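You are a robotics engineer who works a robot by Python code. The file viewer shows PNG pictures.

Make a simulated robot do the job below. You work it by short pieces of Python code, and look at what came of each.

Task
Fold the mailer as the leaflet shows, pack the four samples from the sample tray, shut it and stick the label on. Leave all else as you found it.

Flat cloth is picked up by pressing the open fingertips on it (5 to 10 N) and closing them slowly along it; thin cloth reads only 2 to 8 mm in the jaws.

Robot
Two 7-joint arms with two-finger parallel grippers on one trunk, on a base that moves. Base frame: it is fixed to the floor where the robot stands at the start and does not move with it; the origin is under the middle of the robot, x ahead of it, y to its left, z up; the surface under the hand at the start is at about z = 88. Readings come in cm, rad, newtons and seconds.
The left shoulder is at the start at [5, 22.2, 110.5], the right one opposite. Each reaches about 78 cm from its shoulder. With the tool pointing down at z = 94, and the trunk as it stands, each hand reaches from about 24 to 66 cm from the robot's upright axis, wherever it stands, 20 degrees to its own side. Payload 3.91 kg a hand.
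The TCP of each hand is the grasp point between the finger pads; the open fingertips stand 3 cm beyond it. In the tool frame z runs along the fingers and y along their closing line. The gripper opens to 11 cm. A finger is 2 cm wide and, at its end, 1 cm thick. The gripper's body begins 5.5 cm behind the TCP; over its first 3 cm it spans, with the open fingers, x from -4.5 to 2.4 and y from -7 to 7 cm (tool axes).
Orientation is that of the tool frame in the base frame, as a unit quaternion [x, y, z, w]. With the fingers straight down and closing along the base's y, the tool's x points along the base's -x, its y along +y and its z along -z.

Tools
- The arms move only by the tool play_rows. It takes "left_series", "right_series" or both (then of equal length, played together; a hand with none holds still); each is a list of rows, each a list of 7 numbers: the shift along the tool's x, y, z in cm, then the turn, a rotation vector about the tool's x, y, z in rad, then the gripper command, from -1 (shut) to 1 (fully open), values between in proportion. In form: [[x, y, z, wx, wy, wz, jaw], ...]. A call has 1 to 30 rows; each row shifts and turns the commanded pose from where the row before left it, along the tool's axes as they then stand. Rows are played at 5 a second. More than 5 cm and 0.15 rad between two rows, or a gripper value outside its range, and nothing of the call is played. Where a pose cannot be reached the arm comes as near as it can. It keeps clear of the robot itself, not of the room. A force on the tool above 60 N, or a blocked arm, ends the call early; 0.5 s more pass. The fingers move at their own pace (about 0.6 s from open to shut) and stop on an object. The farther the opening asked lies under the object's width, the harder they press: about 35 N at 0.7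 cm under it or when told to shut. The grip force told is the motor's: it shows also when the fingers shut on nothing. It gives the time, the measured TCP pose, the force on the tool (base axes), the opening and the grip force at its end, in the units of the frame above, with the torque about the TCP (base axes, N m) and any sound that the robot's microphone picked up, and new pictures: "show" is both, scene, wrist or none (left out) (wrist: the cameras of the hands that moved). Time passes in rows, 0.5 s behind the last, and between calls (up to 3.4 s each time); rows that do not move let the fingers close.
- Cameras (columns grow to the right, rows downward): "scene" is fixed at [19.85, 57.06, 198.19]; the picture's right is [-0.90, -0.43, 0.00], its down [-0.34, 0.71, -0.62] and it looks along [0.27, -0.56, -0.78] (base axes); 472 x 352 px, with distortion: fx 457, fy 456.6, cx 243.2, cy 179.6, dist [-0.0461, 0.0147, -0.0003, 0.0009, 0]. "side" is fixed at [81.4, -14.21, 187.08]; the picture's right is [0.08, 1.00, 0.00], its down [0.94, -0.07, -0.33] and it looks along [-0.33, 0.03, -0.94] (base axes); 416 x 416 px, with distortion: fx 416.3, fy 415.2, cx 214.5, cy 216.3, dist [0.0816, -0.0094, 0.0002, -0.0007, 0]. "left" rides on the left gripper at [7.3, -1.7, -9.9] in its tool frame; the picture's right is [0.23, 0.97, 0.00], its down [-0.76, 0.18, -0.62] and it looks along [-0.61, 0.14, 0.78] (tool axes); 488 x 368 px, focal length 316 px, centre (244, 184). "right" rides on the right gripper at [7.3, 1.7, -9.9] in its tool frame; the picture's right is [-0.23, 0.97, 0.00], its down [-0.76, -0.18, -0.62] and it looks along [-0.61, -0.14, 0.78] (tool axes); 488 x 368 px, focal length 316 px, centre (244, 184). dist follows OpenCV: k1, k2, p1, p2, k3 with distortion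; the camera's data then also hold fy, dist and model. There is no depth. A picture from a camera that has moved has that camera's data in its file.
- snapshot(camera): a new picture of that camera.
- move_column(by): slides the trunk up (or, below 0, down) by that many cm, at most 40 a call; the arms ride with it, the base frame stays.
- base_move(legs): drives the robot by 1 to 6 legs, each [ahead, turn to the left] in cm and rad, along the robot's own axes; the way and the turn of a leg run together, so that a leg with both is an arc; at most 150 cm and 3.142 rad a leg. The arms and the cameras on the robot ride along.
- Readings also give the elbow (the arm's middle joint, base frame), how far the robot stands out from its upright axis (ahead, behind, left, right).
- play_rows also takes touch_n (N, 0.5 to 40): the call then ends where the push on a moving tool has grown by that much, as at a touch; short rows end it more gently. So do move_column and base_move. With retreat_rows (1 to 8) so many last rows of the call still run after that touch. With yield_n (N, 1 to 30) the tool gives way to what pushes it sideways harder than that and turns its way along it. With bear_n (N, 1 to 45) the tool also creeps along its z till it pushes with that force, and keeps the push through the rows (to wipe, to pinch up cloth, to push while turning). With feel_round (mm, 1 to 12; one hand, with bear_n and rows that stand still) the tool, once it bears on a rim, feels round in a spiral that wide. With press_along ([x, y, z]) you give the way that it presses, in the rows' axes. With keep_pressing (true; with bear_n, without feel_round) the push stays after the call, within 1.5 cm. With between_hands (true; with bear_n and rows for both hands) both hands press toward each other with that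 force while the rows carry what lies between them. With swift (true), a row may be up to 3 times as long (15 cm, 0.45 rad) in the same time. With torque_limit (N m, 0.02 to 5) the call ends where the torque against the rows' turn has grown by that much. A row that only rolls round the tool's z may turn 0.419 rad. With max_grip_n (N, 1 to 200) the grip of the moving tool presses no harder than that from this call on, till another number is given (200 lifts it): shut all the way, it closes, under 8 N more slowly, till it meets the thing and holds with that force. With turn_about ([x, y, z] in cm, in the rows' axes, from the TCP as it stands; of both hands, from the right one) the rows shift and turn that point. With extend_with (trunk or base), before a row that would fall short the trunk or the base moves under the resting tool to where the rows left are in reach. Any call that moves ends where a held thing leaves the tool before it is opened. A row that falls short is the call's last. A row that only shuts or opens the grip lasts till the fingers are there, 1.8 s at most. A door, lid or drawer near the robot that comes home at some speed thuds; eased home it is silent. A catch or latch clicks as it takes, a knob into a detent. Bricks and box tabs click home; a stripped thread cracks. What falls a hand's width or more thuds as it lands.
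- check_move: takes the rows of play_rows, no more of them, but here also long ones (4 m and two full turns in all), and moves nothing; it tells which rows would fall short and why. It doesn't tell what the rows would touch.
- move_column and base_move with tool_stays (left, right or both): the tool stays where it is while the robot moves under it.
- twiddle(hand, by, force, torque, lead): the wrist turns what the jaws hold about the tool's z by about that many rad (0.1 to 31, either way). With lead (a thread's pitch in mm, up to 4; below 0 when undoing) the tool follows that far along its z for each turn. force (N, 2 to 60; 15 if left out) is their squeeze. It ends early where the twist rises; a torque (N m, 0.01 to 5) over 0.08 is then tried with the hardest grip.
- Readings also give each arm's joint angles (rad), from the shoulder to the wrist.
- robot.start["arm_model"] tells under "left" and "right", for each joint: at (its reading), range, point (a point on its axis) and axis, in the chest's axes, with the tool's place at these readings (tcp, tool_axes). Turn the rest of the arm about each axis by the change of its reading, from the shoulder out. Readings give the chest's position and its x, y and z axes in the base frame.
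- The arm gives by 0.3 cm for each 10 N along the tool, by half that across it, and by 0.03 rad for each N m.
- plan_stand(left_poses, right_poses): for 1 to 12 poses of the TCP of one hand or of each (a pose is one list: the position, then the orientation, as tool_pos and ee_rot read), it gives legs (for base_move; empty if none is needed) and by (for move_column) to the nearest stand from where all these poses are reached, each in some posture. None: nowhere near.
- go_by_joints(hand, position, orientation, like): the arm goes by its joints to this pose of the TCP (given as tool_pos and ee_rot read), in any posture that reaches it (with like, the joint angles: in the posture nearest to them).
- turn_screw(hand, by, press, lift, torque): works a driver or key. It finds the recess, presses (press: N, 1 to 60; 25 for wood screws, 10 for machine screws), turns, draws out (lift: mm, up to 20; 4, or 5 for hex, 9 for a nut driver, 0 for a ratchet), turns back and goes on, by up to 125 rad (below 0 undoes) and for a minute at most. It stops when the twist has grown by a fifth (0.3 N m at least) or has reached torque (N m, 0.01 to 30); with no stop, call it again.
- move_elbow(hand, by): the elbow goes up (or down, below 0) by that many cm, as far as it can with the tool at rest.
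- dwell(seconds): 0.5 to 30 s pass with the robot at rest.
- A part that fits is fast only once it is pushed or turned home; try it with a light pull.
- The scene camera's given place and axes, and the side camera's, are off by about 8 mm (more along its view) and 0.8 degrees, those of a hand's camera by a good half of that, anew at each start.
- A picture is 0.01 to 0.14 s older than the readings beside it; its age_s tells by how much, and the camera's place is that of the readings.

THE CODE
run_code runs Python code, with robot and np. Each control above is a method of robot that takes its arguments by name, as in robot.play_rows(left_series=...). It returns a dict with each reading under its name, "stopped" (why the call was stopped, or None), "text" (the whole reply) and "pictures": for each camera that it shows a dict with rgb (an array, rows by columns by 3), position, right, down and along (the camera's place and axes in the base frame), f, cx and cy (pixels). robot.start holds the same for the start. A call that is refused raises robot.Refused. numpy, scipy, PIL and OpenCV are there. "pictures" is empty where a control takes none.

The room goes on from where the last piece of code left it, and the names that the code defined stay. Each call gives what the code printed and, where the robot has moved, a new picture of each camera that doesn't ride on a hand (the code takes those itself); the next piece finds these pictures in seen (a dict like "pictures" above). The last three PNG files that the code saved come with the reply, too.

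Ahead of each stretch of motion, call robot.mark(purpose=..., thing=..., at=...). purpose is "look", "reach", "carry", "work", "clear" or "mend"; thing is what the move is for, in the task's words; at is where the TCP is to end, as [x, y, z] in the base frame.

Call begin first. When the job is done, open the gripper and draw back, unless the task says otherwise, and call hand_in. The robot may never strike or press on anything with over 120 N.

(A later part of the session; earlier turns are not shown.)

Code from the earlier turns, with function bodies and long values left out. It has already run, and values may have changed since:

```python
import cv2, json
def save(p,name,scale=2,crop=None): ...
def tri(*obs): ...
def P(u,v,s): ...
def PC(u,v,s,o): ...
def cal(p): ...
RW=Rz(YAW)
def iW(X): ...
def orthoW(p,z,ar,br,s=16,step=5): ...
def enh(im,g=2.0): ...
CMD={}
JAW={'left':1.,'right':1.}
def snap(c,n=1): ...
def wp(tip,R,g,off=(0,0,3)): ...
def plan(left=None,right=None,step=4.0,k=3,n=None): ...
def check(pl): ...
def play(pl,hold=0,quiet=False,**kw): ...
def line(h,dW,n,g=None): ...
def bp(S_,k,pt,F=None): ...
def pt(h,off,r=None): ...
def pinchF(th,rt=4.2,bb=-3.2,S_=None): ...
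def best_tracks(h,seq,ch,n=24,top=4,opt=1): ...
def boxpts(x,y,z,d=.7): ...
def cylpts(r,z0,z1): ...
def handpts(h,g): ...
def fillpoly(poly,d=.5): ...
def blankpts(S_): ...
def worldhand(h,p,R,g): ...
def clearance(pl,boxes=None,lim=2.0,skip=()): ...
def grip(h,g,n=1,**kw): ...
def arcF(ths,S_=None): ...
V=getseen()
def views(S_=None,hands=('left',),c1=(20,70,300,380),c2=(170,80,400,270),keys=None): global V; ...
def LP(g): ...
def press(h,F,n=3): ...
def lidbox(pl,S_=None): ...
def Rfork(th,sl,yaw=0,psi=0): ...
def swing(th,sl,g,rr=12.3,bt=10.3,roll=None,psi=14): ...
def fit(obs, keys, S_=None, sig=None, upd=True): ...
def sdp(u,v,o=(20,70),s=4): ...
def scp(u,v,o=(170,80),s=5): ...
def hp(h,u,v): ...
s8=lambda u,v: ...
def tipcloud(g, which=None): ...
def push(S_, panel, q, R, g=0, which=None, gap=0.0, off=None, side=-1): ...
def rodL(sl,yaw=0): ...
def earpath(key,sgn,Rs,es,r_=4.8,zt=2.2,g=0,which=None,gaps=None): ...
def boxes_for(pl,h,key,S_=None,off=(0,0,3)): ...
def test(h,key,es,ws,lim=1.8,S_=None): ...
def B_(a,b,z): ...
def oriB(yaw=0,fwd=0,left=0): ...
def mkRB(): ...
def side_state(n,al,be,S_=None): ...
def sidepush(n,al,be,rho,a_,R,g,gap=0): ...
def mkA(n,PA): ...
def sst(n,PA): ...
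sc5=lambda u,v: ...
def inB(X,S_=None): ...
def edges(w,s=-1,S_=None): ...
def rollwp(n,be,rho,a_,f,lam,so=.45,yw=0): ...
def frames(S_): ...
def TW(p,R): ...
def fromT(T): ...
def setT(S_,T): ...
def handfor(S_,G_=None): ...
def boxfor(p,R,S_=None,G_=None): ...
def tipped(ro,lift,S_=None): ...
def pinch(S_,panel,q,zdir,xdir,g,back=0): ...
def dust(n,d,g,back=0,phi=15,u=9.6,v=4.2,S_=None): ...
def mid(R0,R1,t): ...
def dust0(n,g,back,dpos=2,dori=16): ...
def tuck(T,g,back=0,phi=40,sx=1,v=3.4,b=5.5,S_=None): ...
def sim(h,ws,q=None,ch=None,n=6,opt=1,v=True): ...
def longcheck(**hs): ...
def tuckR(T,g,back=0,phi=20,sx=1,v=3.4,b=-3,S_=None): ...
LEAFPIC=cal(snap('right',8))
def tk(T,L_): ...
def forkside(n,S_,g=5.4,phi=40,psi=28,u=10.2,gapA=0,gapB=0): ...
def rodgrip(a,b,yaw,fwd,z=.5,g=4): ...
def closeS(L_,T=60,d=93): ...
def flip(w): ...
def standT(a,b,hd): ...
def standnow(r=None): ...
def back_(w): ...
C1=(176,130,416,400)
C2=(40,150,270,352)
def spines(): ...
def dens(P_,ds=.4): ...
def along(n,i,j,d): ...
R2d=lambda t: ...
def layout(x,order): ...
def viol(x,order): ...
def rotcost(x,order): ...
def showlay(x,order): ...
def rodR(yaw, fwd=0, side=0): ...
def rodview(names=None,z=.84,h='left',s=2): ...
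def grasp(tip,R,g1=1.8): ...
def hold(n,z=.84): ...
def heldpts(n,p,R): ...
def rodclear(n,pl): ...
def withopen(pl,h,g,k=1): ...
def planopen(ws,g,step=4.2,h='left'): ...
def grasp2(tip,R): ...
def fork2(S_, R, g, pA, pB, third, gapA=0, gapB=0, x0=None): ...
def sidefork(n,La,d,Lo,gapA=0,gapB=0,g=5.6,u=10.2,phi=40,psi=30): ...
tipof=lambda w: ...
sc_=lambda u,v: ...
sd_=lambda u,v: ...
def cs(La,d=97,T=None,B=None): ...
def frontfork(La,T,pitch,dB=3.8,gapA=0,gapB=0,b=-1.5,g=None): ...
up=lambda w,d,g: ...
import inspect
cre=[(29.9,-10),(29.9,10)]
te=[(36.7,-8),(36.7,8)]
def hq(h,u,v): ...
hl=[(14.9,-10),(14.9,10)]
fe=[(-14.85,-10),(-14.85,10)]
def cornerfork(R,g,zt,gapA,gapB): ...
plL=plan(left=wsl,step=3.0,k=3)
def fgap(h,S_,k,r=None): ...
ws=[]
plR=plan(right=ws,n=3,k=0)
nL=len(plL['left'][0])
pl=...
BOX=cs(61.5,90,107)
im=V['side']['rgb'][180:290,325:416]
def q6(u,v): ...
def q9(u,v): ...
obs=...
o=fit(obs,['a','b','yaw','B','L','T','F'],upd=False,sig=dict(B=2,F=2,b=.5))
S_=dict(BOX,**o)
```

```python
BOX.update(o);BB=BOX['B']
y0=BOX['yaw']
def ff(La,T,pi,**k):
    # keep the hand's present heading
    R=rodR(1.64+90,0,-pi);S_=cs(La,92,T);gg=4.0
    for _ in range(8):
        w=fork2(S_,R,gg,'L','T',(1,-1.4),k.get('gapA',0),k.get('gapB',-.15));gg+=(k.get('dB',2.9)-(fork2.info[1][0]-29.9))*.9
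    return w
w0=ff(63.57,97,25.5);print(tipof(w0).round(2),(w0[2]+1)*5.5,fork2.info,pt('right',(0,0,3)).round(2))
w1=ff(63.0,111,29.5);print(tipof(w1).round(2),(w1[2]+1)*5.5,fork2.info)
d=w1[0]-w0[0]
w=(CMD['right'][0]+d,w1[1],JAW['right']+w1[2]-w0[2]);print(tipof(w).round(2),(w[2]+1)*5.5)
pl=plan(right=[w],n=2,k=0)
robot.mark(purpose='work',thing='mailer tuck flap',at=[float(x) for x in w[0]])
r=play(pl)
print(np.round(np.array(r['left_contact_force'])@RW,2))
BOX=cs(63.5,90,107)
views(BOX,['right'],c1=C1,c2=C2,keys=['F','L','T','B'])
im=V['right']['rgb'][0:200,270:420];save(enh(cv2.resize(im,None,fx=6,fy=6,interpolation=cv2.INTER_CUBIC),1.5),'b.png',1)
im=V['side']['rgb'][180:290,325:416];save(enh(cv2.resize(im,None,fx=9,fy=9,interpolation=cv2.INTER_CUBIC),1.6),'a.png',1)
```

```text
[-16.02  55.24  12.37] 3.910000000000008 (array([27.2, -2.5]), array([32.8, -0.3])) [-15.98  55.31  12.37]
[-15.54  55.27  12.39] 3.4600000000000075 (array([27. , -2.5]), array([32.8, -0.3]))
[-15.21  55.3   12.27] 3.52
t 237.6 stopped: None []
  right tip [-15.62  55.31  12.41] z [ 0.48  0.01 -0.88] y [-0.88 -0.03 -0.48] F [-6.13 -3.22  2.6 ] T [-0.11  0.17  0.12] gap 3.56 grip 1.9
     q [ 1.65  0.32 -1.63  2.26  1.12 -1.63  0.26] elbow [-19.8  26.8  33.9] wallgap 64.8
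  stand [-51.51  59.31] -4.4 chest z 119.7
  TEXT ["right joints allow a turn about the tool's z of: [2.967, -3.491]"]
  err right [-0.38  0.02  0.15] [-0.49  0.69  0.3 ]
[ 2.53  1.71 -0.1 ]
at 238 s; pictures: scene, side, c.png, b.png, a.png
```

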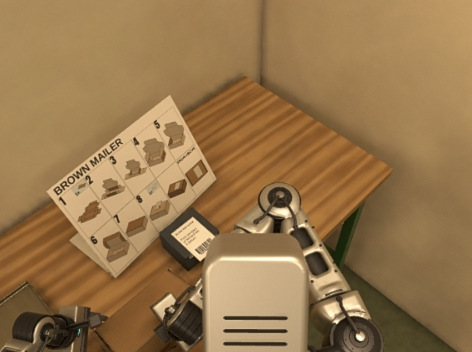

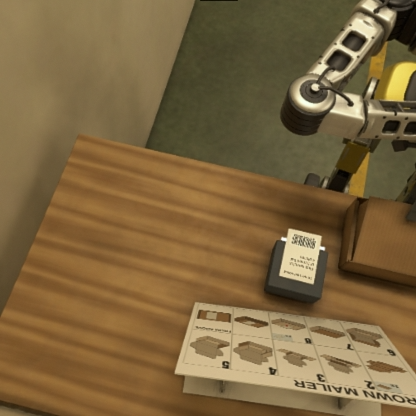

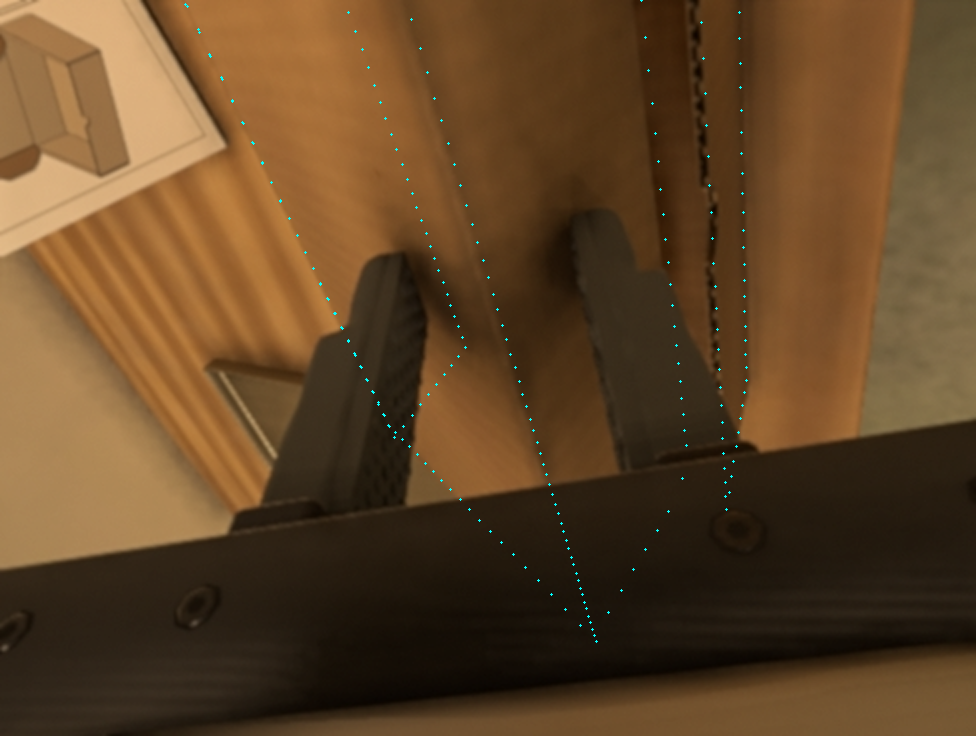

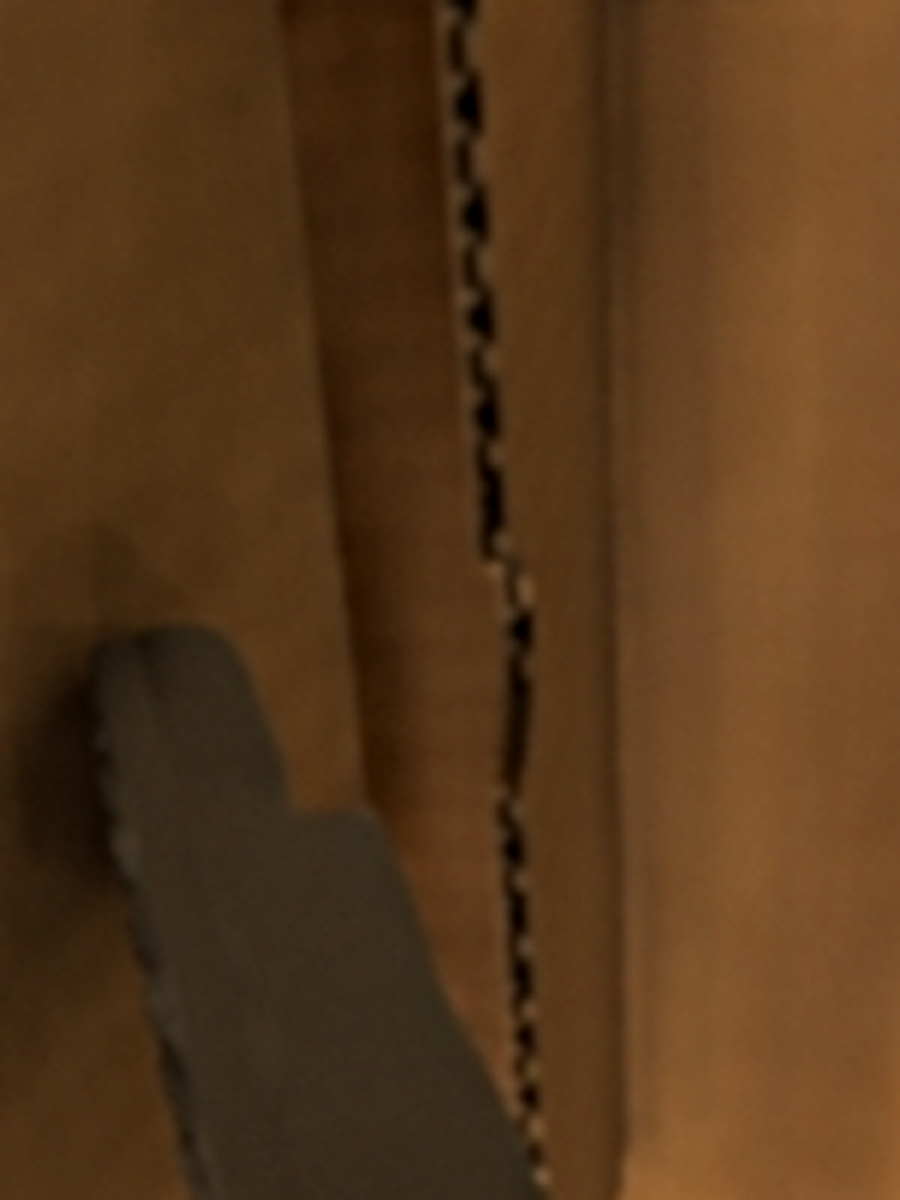

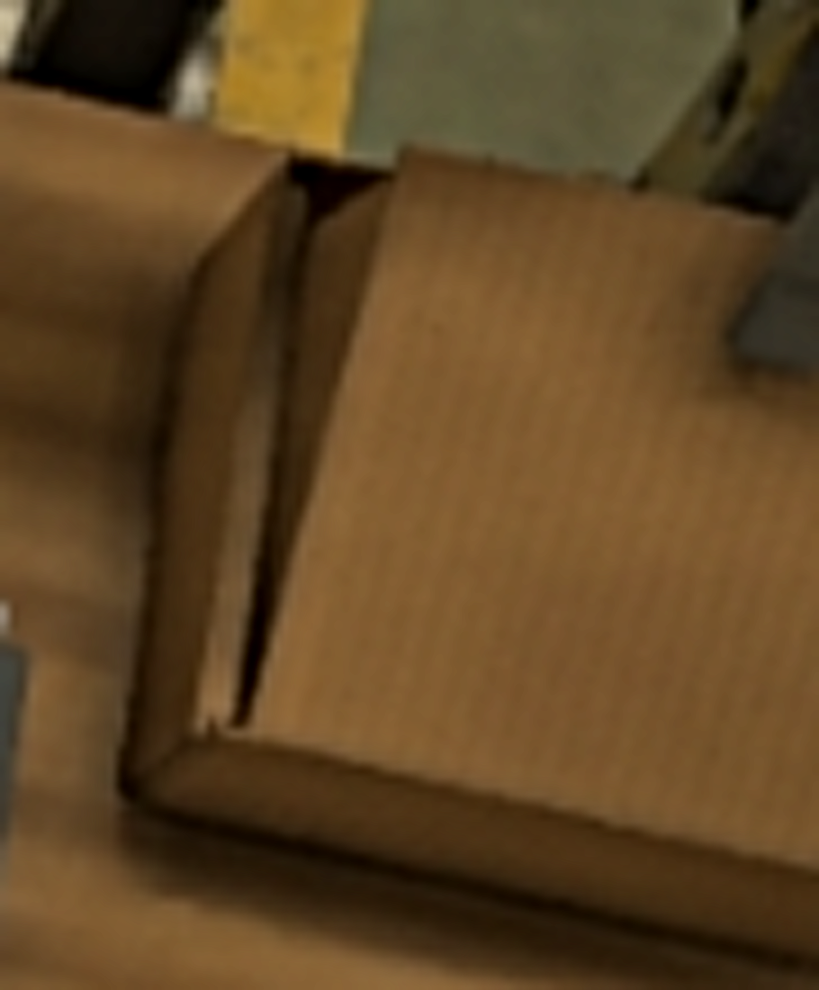

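```python
obs=[(*q6(280,0),'T',te),(*q6(325,400),'T',te),(*q6(366,800),'T',te),(*q6(460,0),'F',fe),(*q6(478,300),'F',fe),(*q6(492,520),'F',fe),(*q6(530,1100),'F',fe),(*q6(600,0),'base',[(-7.7,-10),(-7.7,10)]),(*q6(622,1050),'base',[(-7.7,-10),(-7.7,10)]),
 (*hq('right',404,10),'L',cre),(*hq('right',468,230),'L',cre),(*hq('right',535,450),'L',cre),
 (*q9(122,792),'base',(7.7,-11.9)),(*q9(819,972),'base',[(7.7,-11.8),(7.7,11.8)]),(*q9(290,158),'F',(-14.85,-11.55)),(*q9(402,148),'L',(29.9,-10.7)),(*q9(819,870),'L',hl),(*q9(245,733),'L',(14.9,-10.7))]
o=fit(obs,['a','b','yaw','B','L','T','F'],upd=True,sig=dict(B=1,F=1,b=.3));BB=BOX['B']
S_=BOX;print(S_['B']+S_['L']-90,bp(S_,'T',(29.9,0)).round(2),bp(S_,'T',(36.7,0)).round(2),bp(S_,'F',(-14.85,0)).round(2))
print('L',fgap('right',S_,'L'),'T',fgap('right',S_,'T'))
def forkA(La,pi,g,u=27.0,gapA=0,b=-1.4,yw=3.0):
    R=rodR(yw+90,0,-pi);F=frames(cs(La,90,95))['L'];Rw=RW.T@R;n=-F[:3,2]
    c=(tipcloud(g,-1)-[0,0,3]);c=c[c[:,2]>-3.2]@Rw.T
    low=c[np.argmin(c@n)];low=low-F[:3,1]*((low@F[:3,1]))
    return wp(F[:3,3]+F[:3,:3]@[u,b,-.15-gapA]-low,R,g)
ws=[ff(67.5,107,31,gapA=-.1,gapB=-.25),ff(71.5,103,31,gapA=-.1,gapB=-.2),forkA(74,30,5.3,gapA=-.1),forkA(77,29,7,gapA=-.1),forkA(82,27,7.6,gapA=-.1),forkA(87,25,7.6,gapA=-.1),forkA(91,24,7.6,gapA=-.1)]
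for w in ws: print(tipof(w).round(2),round((w[2]+1)*5.5,2))
pl=plan(right=ws,n=12,k=2)
print([round(float((j+1)*5.5),2) for j in pl['right'][1]])
bx=[]
for (p,R),j in zip(*pl['right']):
    X=iW(p+tipcloud((j+1)*5.5,-1)@R.T)
    for La in np.arange(60,95,.25):
        F=frames(cs(La))['L']
        if (((X-F[:3,3])@F[:3,:3])[:,2].max()<-.1): break
    bx.append(cs(La,90,np.interp(La,[64,72,80,90],[107,100,93,87])))
print([round(b['L']+b['B']-90,1) for b in bx])
check(pl);clearance(pl,bx,2.0)
```

```text
fit {'a': -10.75, 'b': 56.98, 'yaw': 4.19, 'B': 90.08, 'L': 63.92, 'T': 106.82, 'F': 83.8} res [-0.1 -0.2  0.3  0.1  0.1 -0.  -0.5 -0.3 -0.2 -1.   0.5  0.6 -0.8  0.   1.1  0.6 -1.1  0.4 -1.   0.2  0.1 -0.1]
64.0 [-16.68  56.55  14.18] [-17.76  56.47   7.46] [-19.07  56.37   7.51]
L [(array([30.1, -2.2]), np.float64(-3.3)), (array([27.3, -2.4]), np.float64(0.13))] T [(array([32.6, -0.3]), np.float64(-0.02)), (array([29.6, -0.4]), np.float64(-3.31))]
[-15.66  55.22  11.33] 3.55
[-15.96  55.19  10.44] 3.82
[-16.98  55.12   9.66] 5.3
[-17.91  55.05   8.67] 7.0
[-18.43  55.01   7.61] 7.6
[-18.59  55.     6.68] 7.6
[-18.68  55.     5.89] 7.6
[3.53, 3.54, 3.68, 4.16, 4.99, 5.9, 6.84, 7.32, 7.6, 7.6, 7.6, 7.6]
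[np.float64(64.2), np.float64(66.8), np.float64(70.0), np.float64(72.5), np.float64(73.8), np.float64(75.2), np.float64(77.0), np.float64(80.0), np.float64(83.5), np.float64(86.8), np.float64(89.8), np.float64(91.2)]
 pred right 12 rows [ 1.7   0.28 -1.9   2.29  1.06 -1.42  0.4 ] e 0.000 margin 0.18 wallgap 65 elbow [-20.  28.  35.] wrist [-28.  55.  26.]
every row is in reach
 clearance<2.0: {'left/fingers/B': (0.2, 11), 'left/fingers/L': (0.1, 0), 'left/fingers/eBL': (0.9, 11), 'left/fingers/sL': (0.6, 0), 'left/fingers/p1L': (1.8, 0), 'left/fingers/p2L': (1.3, 11), 'left/fingers/dL': (1.7, 11), 'right/fingers/L': (0.3, 11), 'right/fingers/T': (0.1, 3), 'right/fingers/F': (0.9, 4)}
at 238 s; pictures: scene, side
```

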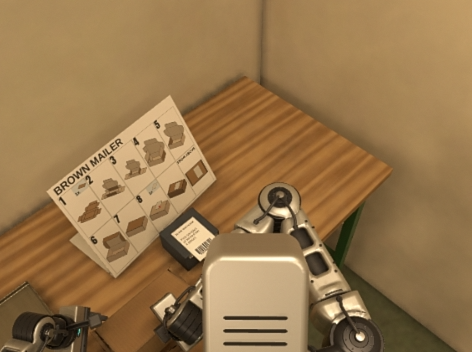

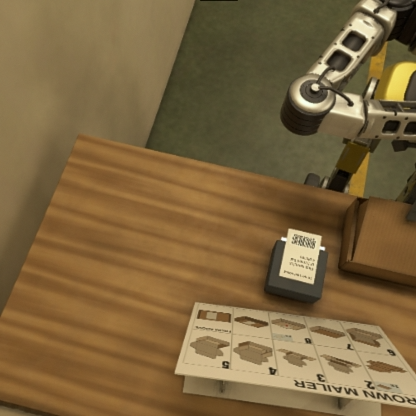

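```python
ws=[ff(67.5,107,31,gapA=-.1,gapB=-.25),ff(71.5,103,30,gapA=-.1,gapB=-.2),forkA(72.7,29,5.3,gapA=-.1),forkA(75,28,7,gapA=-.1),forkA(81,27,7.6,gapA=-.1),forkA(87,25,7.6,gapA=-.1),forkA(91,24,7.6,gapA=-.1)]
pl=plan(right=ws,n=12,k=2)
robot.mark(purpose='work',thing='mailer lid',at=[float(x) for x in ws[-1][0]])
r=play(pl,touch_n=14)
print(np.round(np.array(r['left_contact_force'])@RW,2))
BOX=cs(90,90,87)
views(BOX,['left','right'],c1=C1,c2=C2,keys=['F','L','B'])
print('L',fgap('right',BOX,'L'))
```

```text
t 241.3 stopped: None []
  right tip [-18.99  55.05   6.07] z [ 0.41  0.02 -0.91] y [-0.91 -0.05 -0.41] F [ 0.43 -0.25  1.6 ] T [ 0.02 -0.1   0.01] gap 7.58 grip 0.4
     q [ 1.52  0.32 -1.75  2.3   1.   -1.59  0.32] elbow [-20.  27.  30.] wallgap 65.0
  stand [-51.51  59.31] -4.4 chest z 119.7
  TEXT ["right joints allow a turn about the tool's z of: [2.967, -3.84]"]
  err right [-0.31  0.07  0.18] [-0.22  0.01 -0.02]
[1.84 0.01 0.  ]
L [(array([34.7, -0.2]), np.float64(-3.45)), (array([27.3, -0.4]), np.float64(-0.14))]
at 241 s; pictures: scene, side, a.png, b.png, c.png
```

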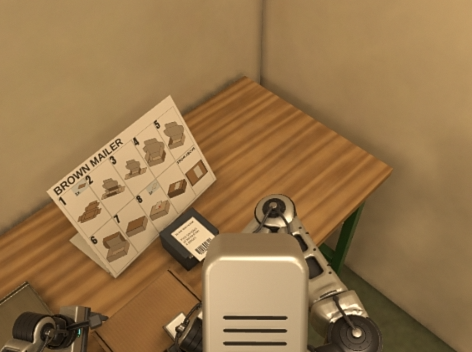

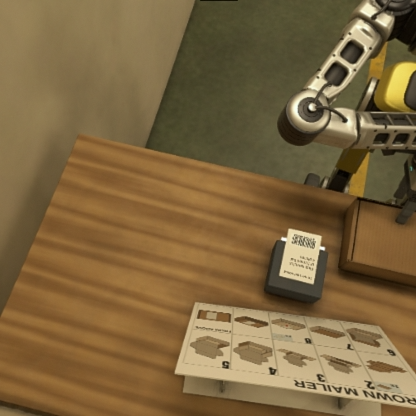

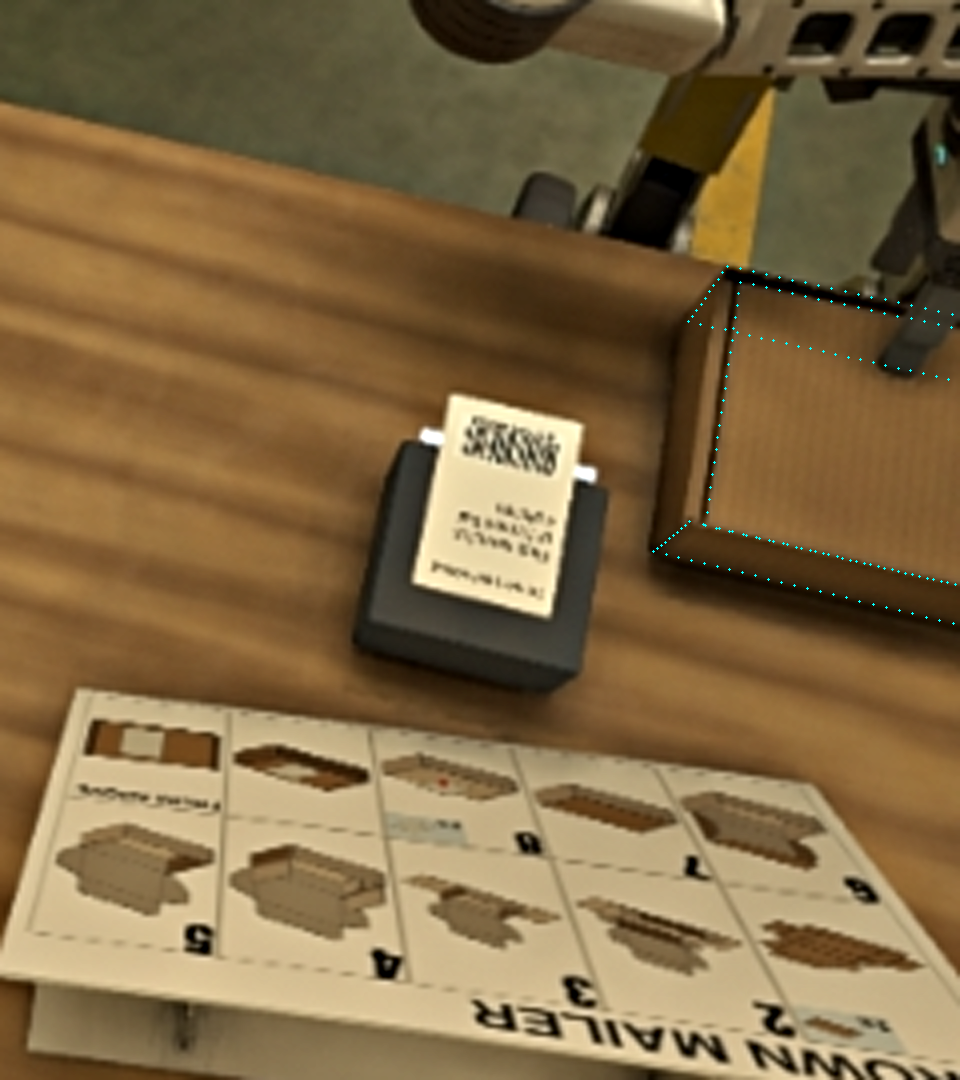

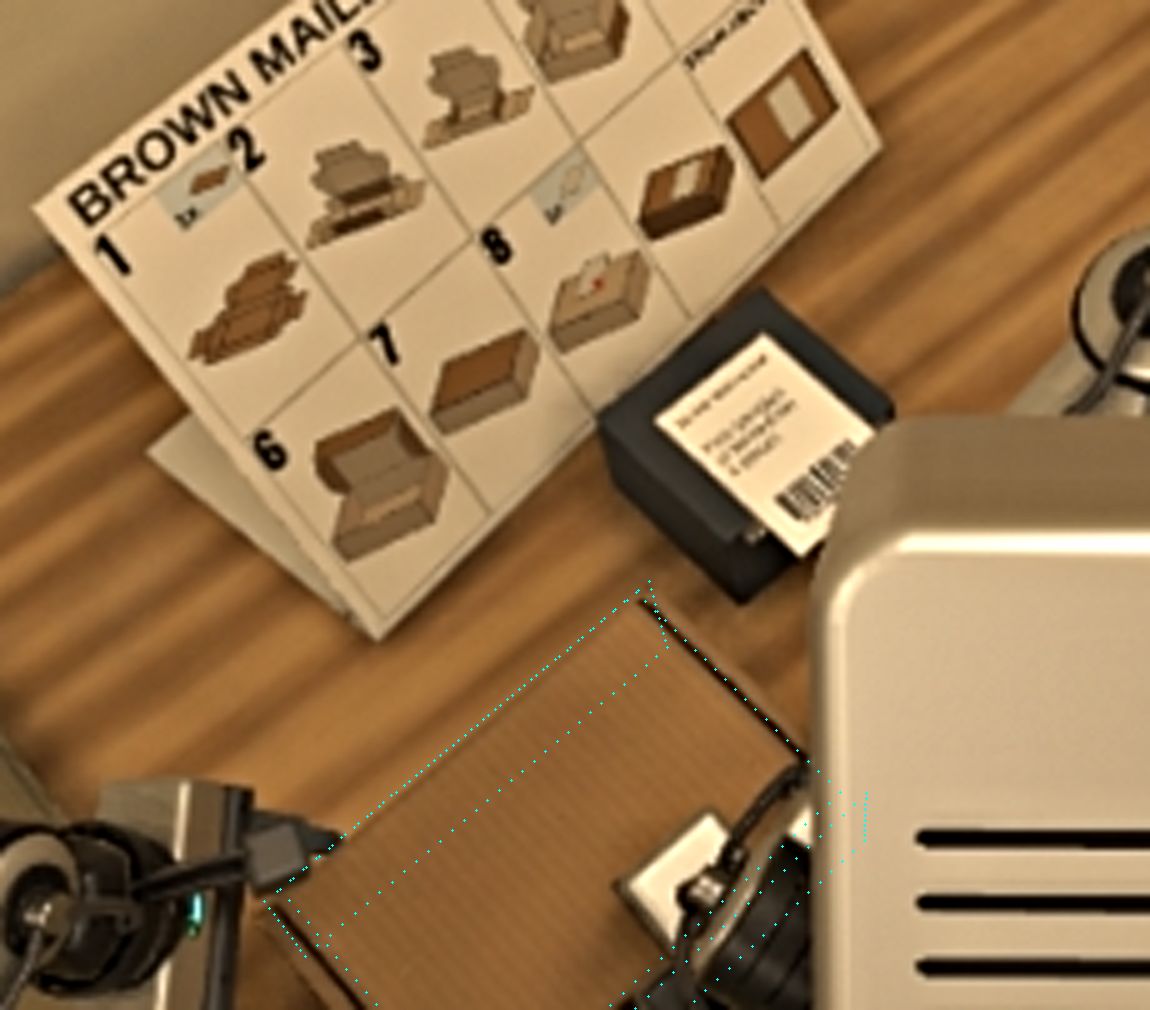

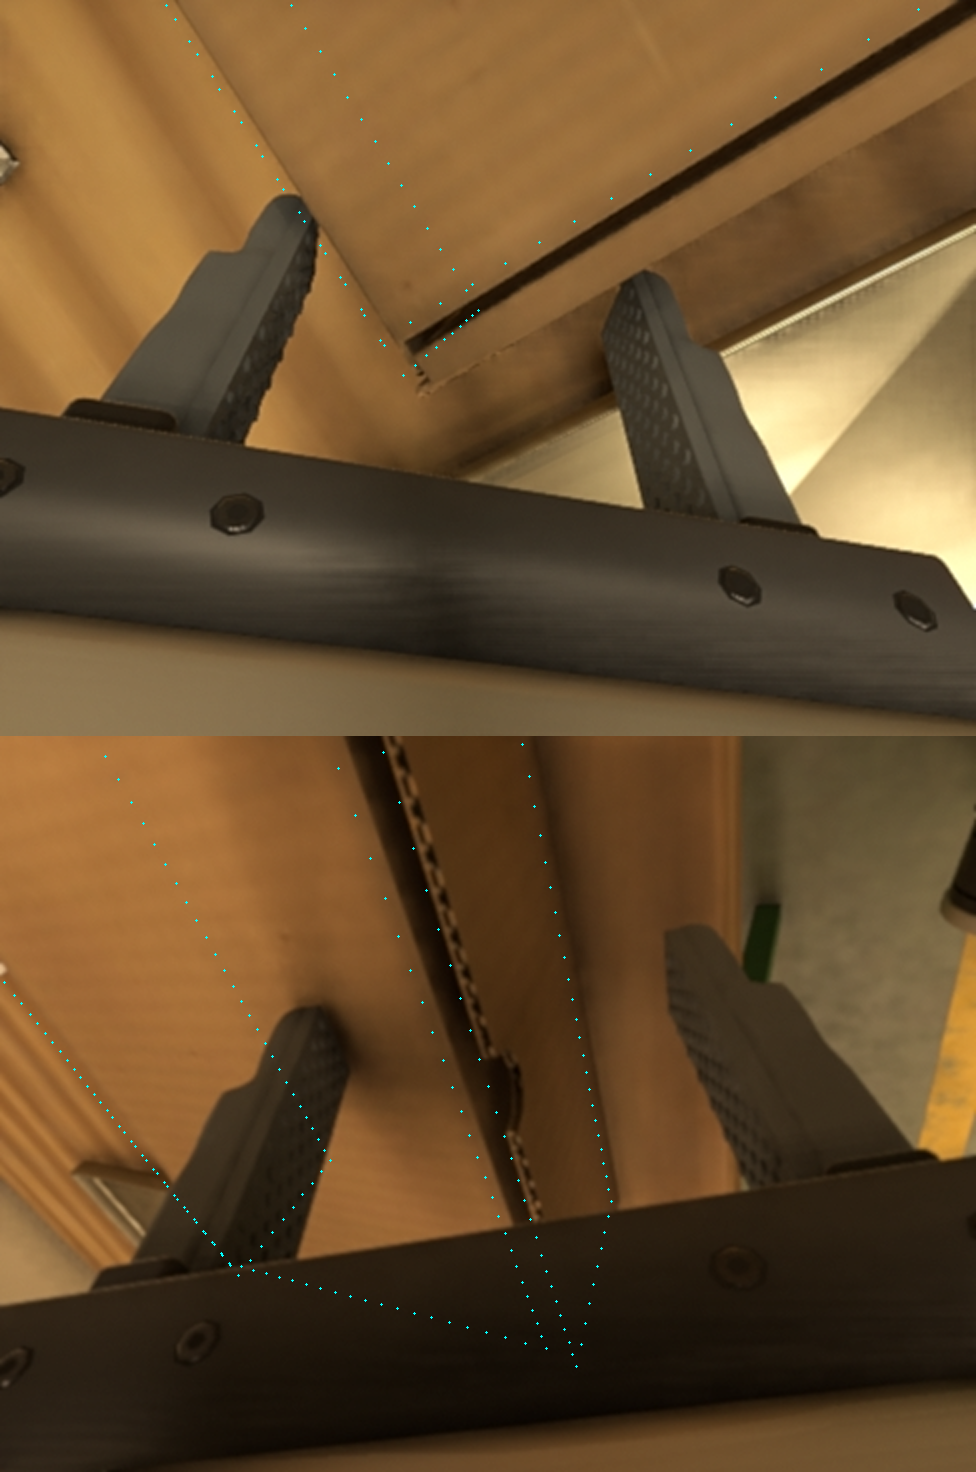

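```python
pl=line('right',(0,0,-1.0),5)
robot.mark(purpose='work',thing='mailer lid',at=[float(x) for x in pl['right'][0][-1][0]])
r=play(pl,touch_n=7)
print(np.round(np.array(r['left_contact_force'])@RW,2))
views(BOX,['left','right'],c1=C1,c2=C2,keys=['F','L','B'])
print('L',fgap('right',BOX,'L'))
```

```text
t 242.8 stopped: stopped in row 5 (right hand): the force on the tool changed by as much as was asked; the commanded pose now lies on the row's line, as far along as the tool got []
  right tip [-18.95  55.04   5.69] z [ 0.41  0.02 -0.91] y [-0.91 -0.05 -0.41] F [0.15 0.17 2.  ] T [-0.04 -0.07 -0.01] gap 7.58 grip 0.5
     q [ 1.51  0.32 -1.76  2.3   0.99 -1.58  0.32] elbow [-19.9  27.   29.2] wallgap 65.1
  stand [-51.5   59.32] -4.4 chest z 119.7
  TEXT ["right joints allow a turn about the tool's z of: [2.967, -3.84]", "stopped in row 5 (right hand): the force on the tool changed by as much as was asked; the commanded pose now lies on the row's line, as far along as the tool got"]
  err right [0. 0. 0.] [0. 0. 0.]
[ 1.35 -0.63 -0.2 ]
L [(array([34.7, -0.3]), np.float64(-3.82)), (array([27.3, -0.4]), np.float64(-0.52))]
at 243 s; pictures: scene, side, a.png, b.png, c.png
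```

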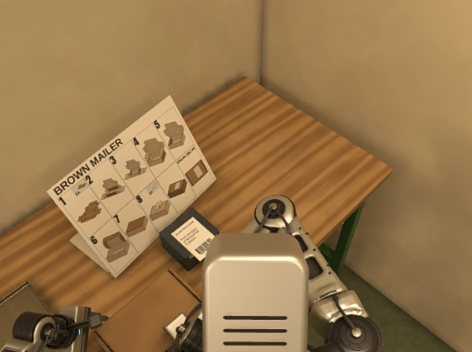

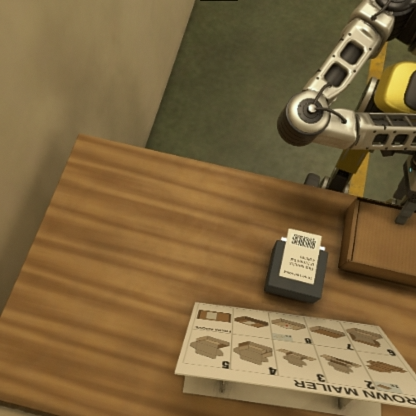

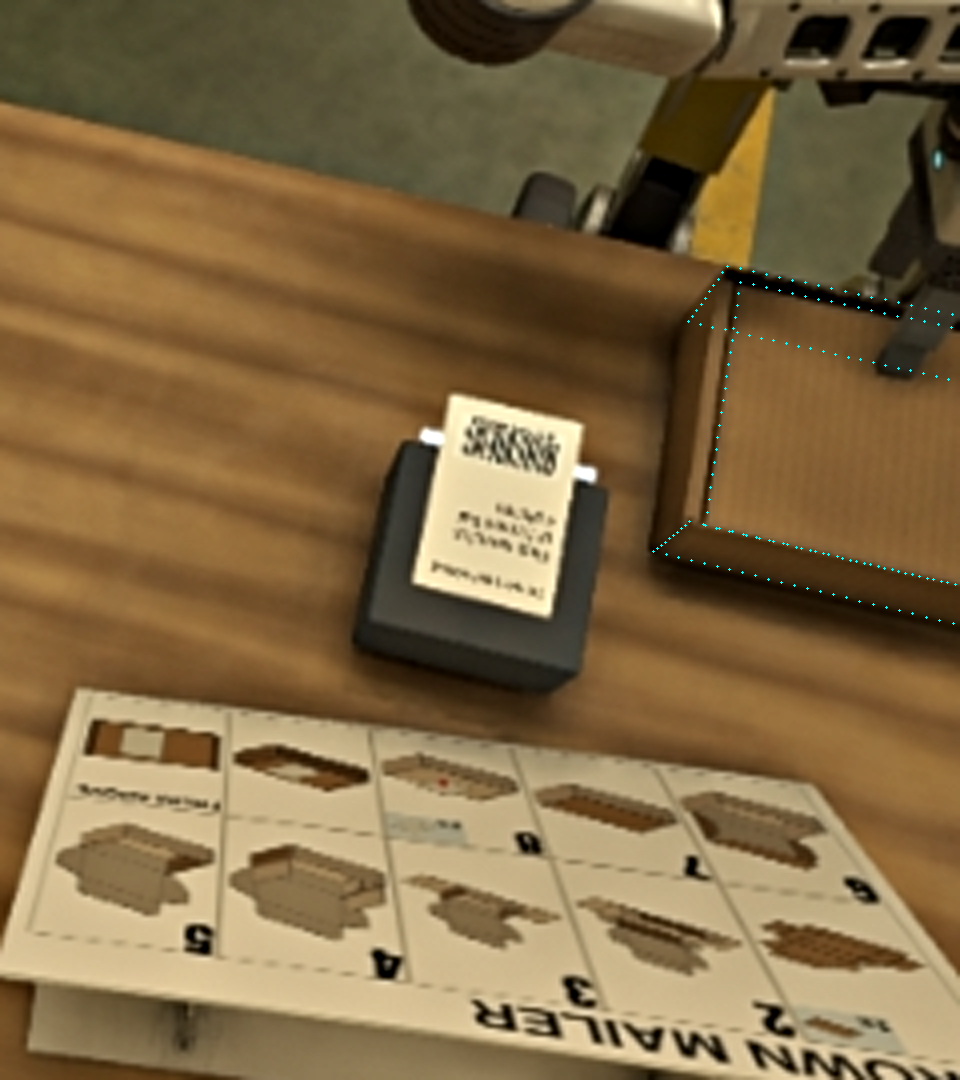

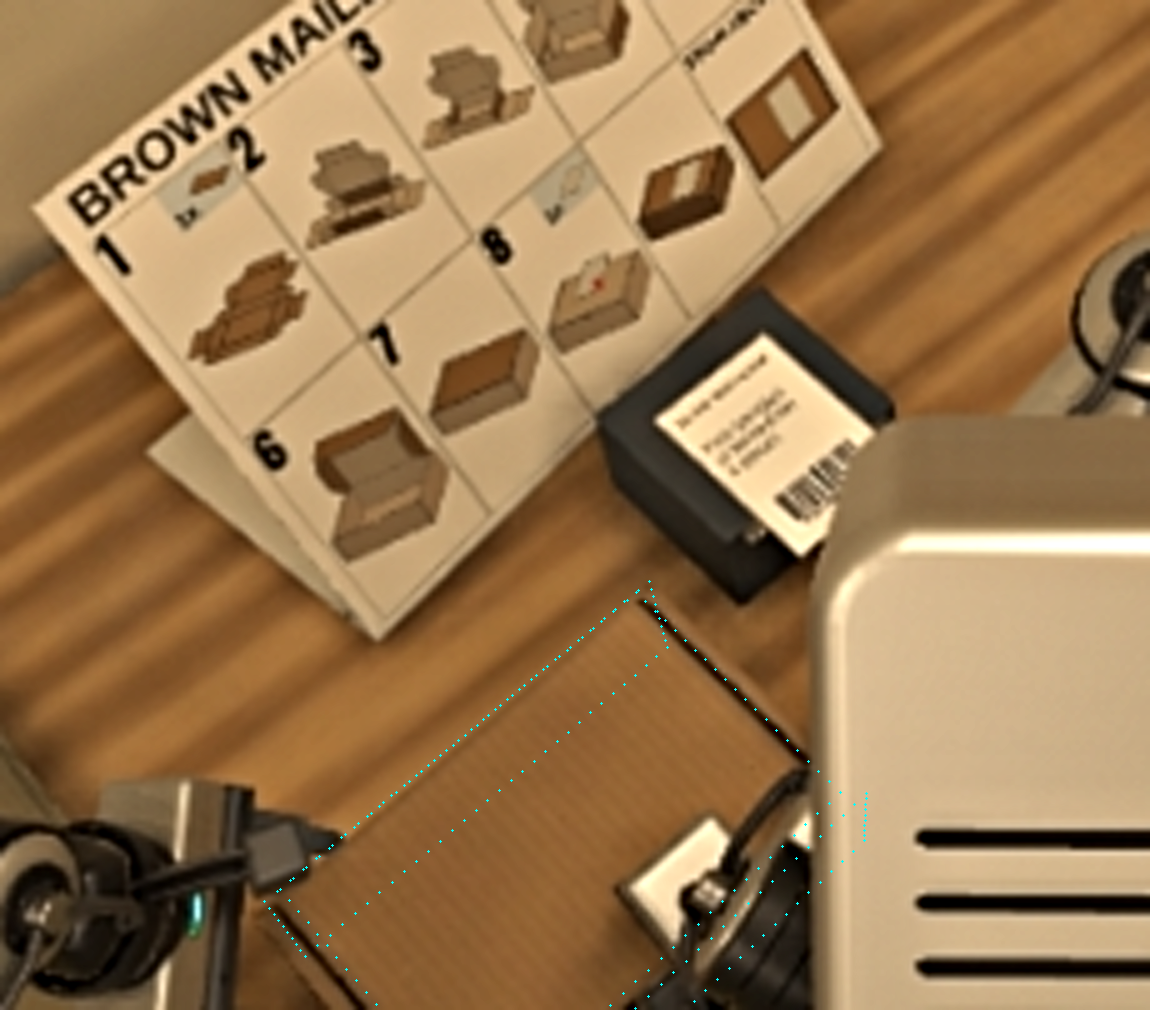

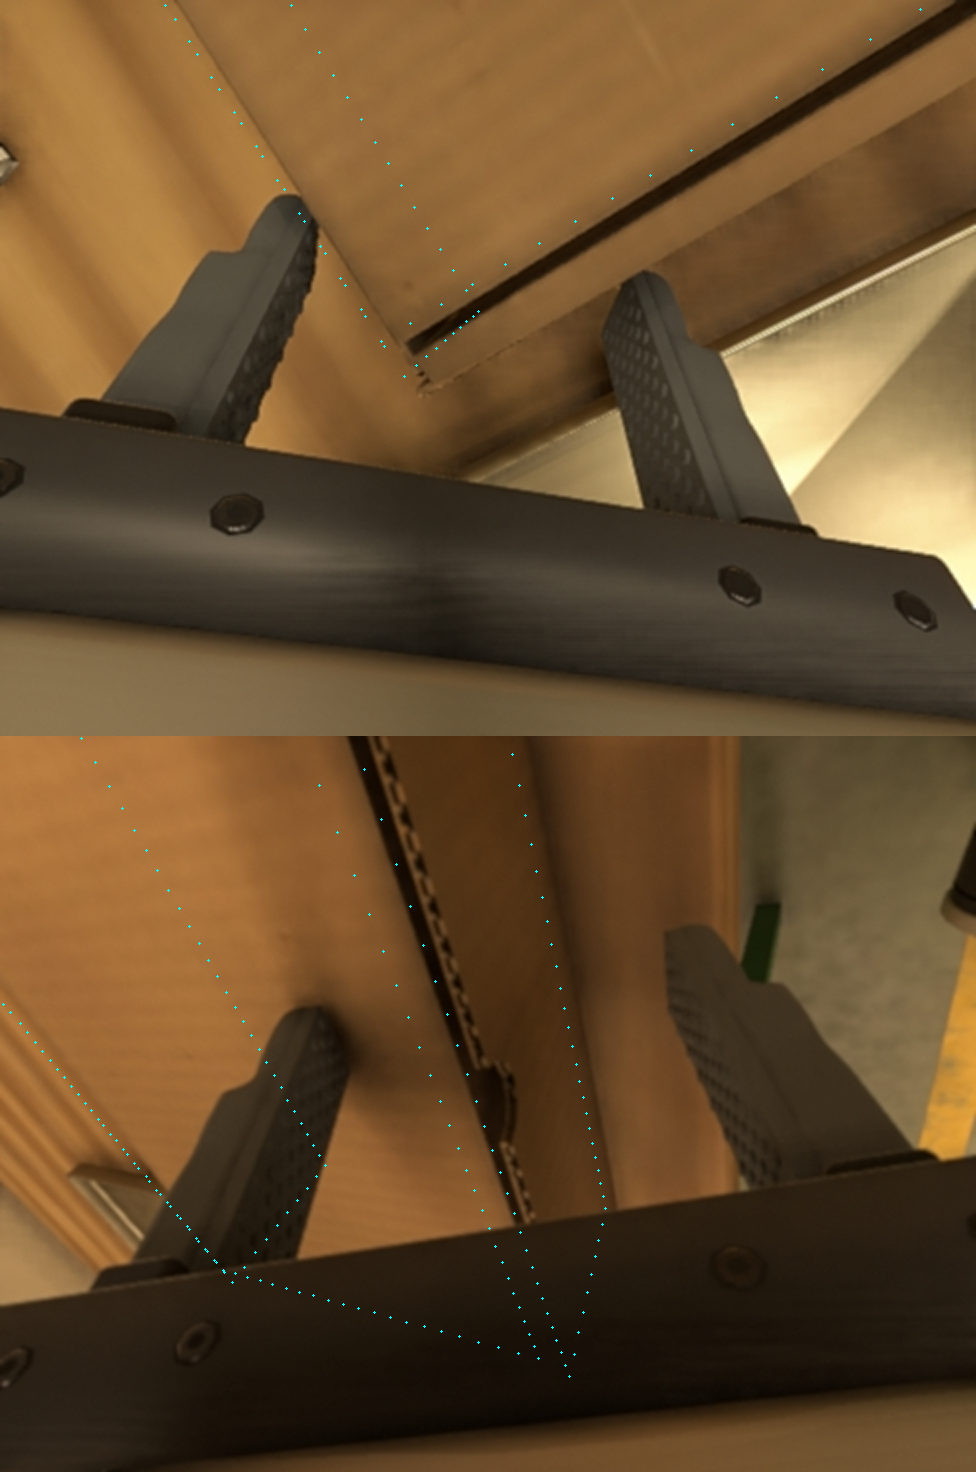

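```python
BOX=cs(91.8,90,86)
print(LEAFPIC['rgb'].shape, iW(LEAFPIC['position']))
save(enh(cv2.resize(LEAFPIC['rgb'],None,fx=2,fy=2,interpolation=cv2.INTER_CUBIC),1.1),'a.png',1)
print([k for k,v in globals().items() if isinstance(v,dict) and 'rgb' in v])
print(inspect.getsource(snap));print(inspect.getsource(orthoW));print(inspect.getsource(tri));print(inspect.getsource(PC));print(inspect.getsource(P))
```

```text
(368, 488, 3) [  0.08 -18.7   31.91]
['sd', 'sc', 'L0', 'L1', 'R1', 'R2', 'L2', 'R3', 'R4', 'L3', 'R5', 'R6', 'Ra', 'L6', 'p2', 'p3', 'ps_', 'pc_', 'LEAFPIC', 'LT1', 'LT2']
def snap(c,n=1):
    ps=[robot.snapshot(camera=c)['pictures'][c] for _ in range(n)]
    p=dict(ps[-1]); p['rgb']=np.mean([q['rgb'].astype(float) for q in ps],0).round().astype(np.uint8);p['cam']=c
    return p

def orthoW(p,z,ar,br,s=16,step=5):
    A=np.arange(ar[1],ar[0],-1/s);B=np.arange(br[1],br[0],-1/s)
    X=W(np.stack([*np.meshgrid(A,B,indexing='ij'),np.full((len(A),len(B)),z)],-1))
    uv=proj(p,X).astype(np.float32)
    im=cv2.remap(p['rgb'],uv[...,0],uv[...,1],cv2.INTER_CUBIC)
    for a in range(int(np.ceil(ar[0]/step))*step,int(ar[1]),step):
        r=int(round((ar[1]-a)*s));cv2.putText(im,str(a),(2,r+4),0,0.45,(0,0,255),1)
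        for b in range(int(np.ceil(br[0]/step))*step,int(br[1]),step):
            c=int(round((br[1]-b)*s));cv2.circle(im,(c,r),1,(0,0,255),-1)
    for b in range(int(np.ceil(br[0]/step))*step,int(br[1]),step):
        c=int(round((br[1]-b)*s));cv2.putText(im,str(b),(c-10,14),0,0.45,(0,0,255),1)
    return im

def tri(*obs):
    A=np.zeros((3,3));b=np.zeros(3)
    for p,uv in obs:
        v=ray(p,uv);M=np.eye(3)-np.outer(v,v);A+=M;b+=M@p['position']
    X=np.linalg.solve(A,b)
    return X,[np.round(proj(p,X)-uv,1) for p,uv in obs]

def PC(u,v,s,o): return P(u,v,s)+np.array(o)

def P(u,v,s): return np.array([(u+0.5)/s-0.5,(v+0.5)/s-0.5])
at 243 s; pictures: a.png
```

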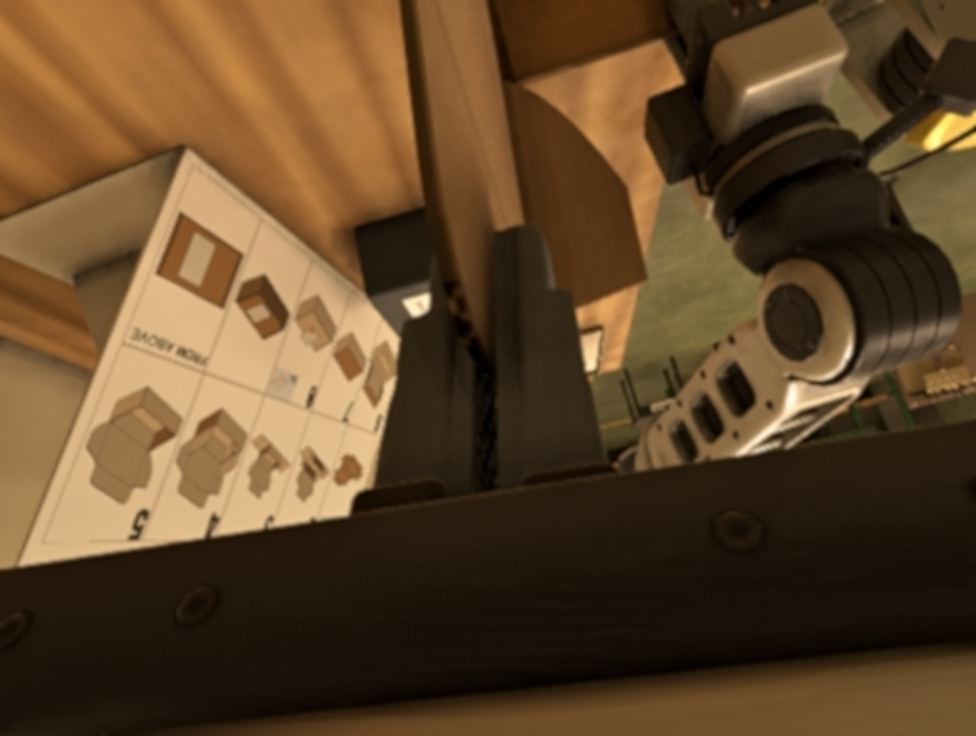

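```python
im=LEAFPIC['rgb'][60:230,50:200];save(enh(cv2.resize(im,None,fx=7,fy=7,interpolation=cv2.INTER_CUBIC),1.1),'a.png',1)
sc2=cal(snap('scene',8));sd2=cal(snap('side',8))
im=sc2['rgb'][140:235,135:225];save(cv2.resize(im,None,fx=12,fy=12,interpolation=cv2.INTER_LANCZOS4),'b.png',1)
im=sd2['rgb'][215:345,180:335];save(cv2.resize(im,None,fx=8,fy=8,interpolation=cv2.INTER_LANCZOS4),'c.png',1)
```

```text
at 243 s; pictures: a.png, b.png, c.png
```

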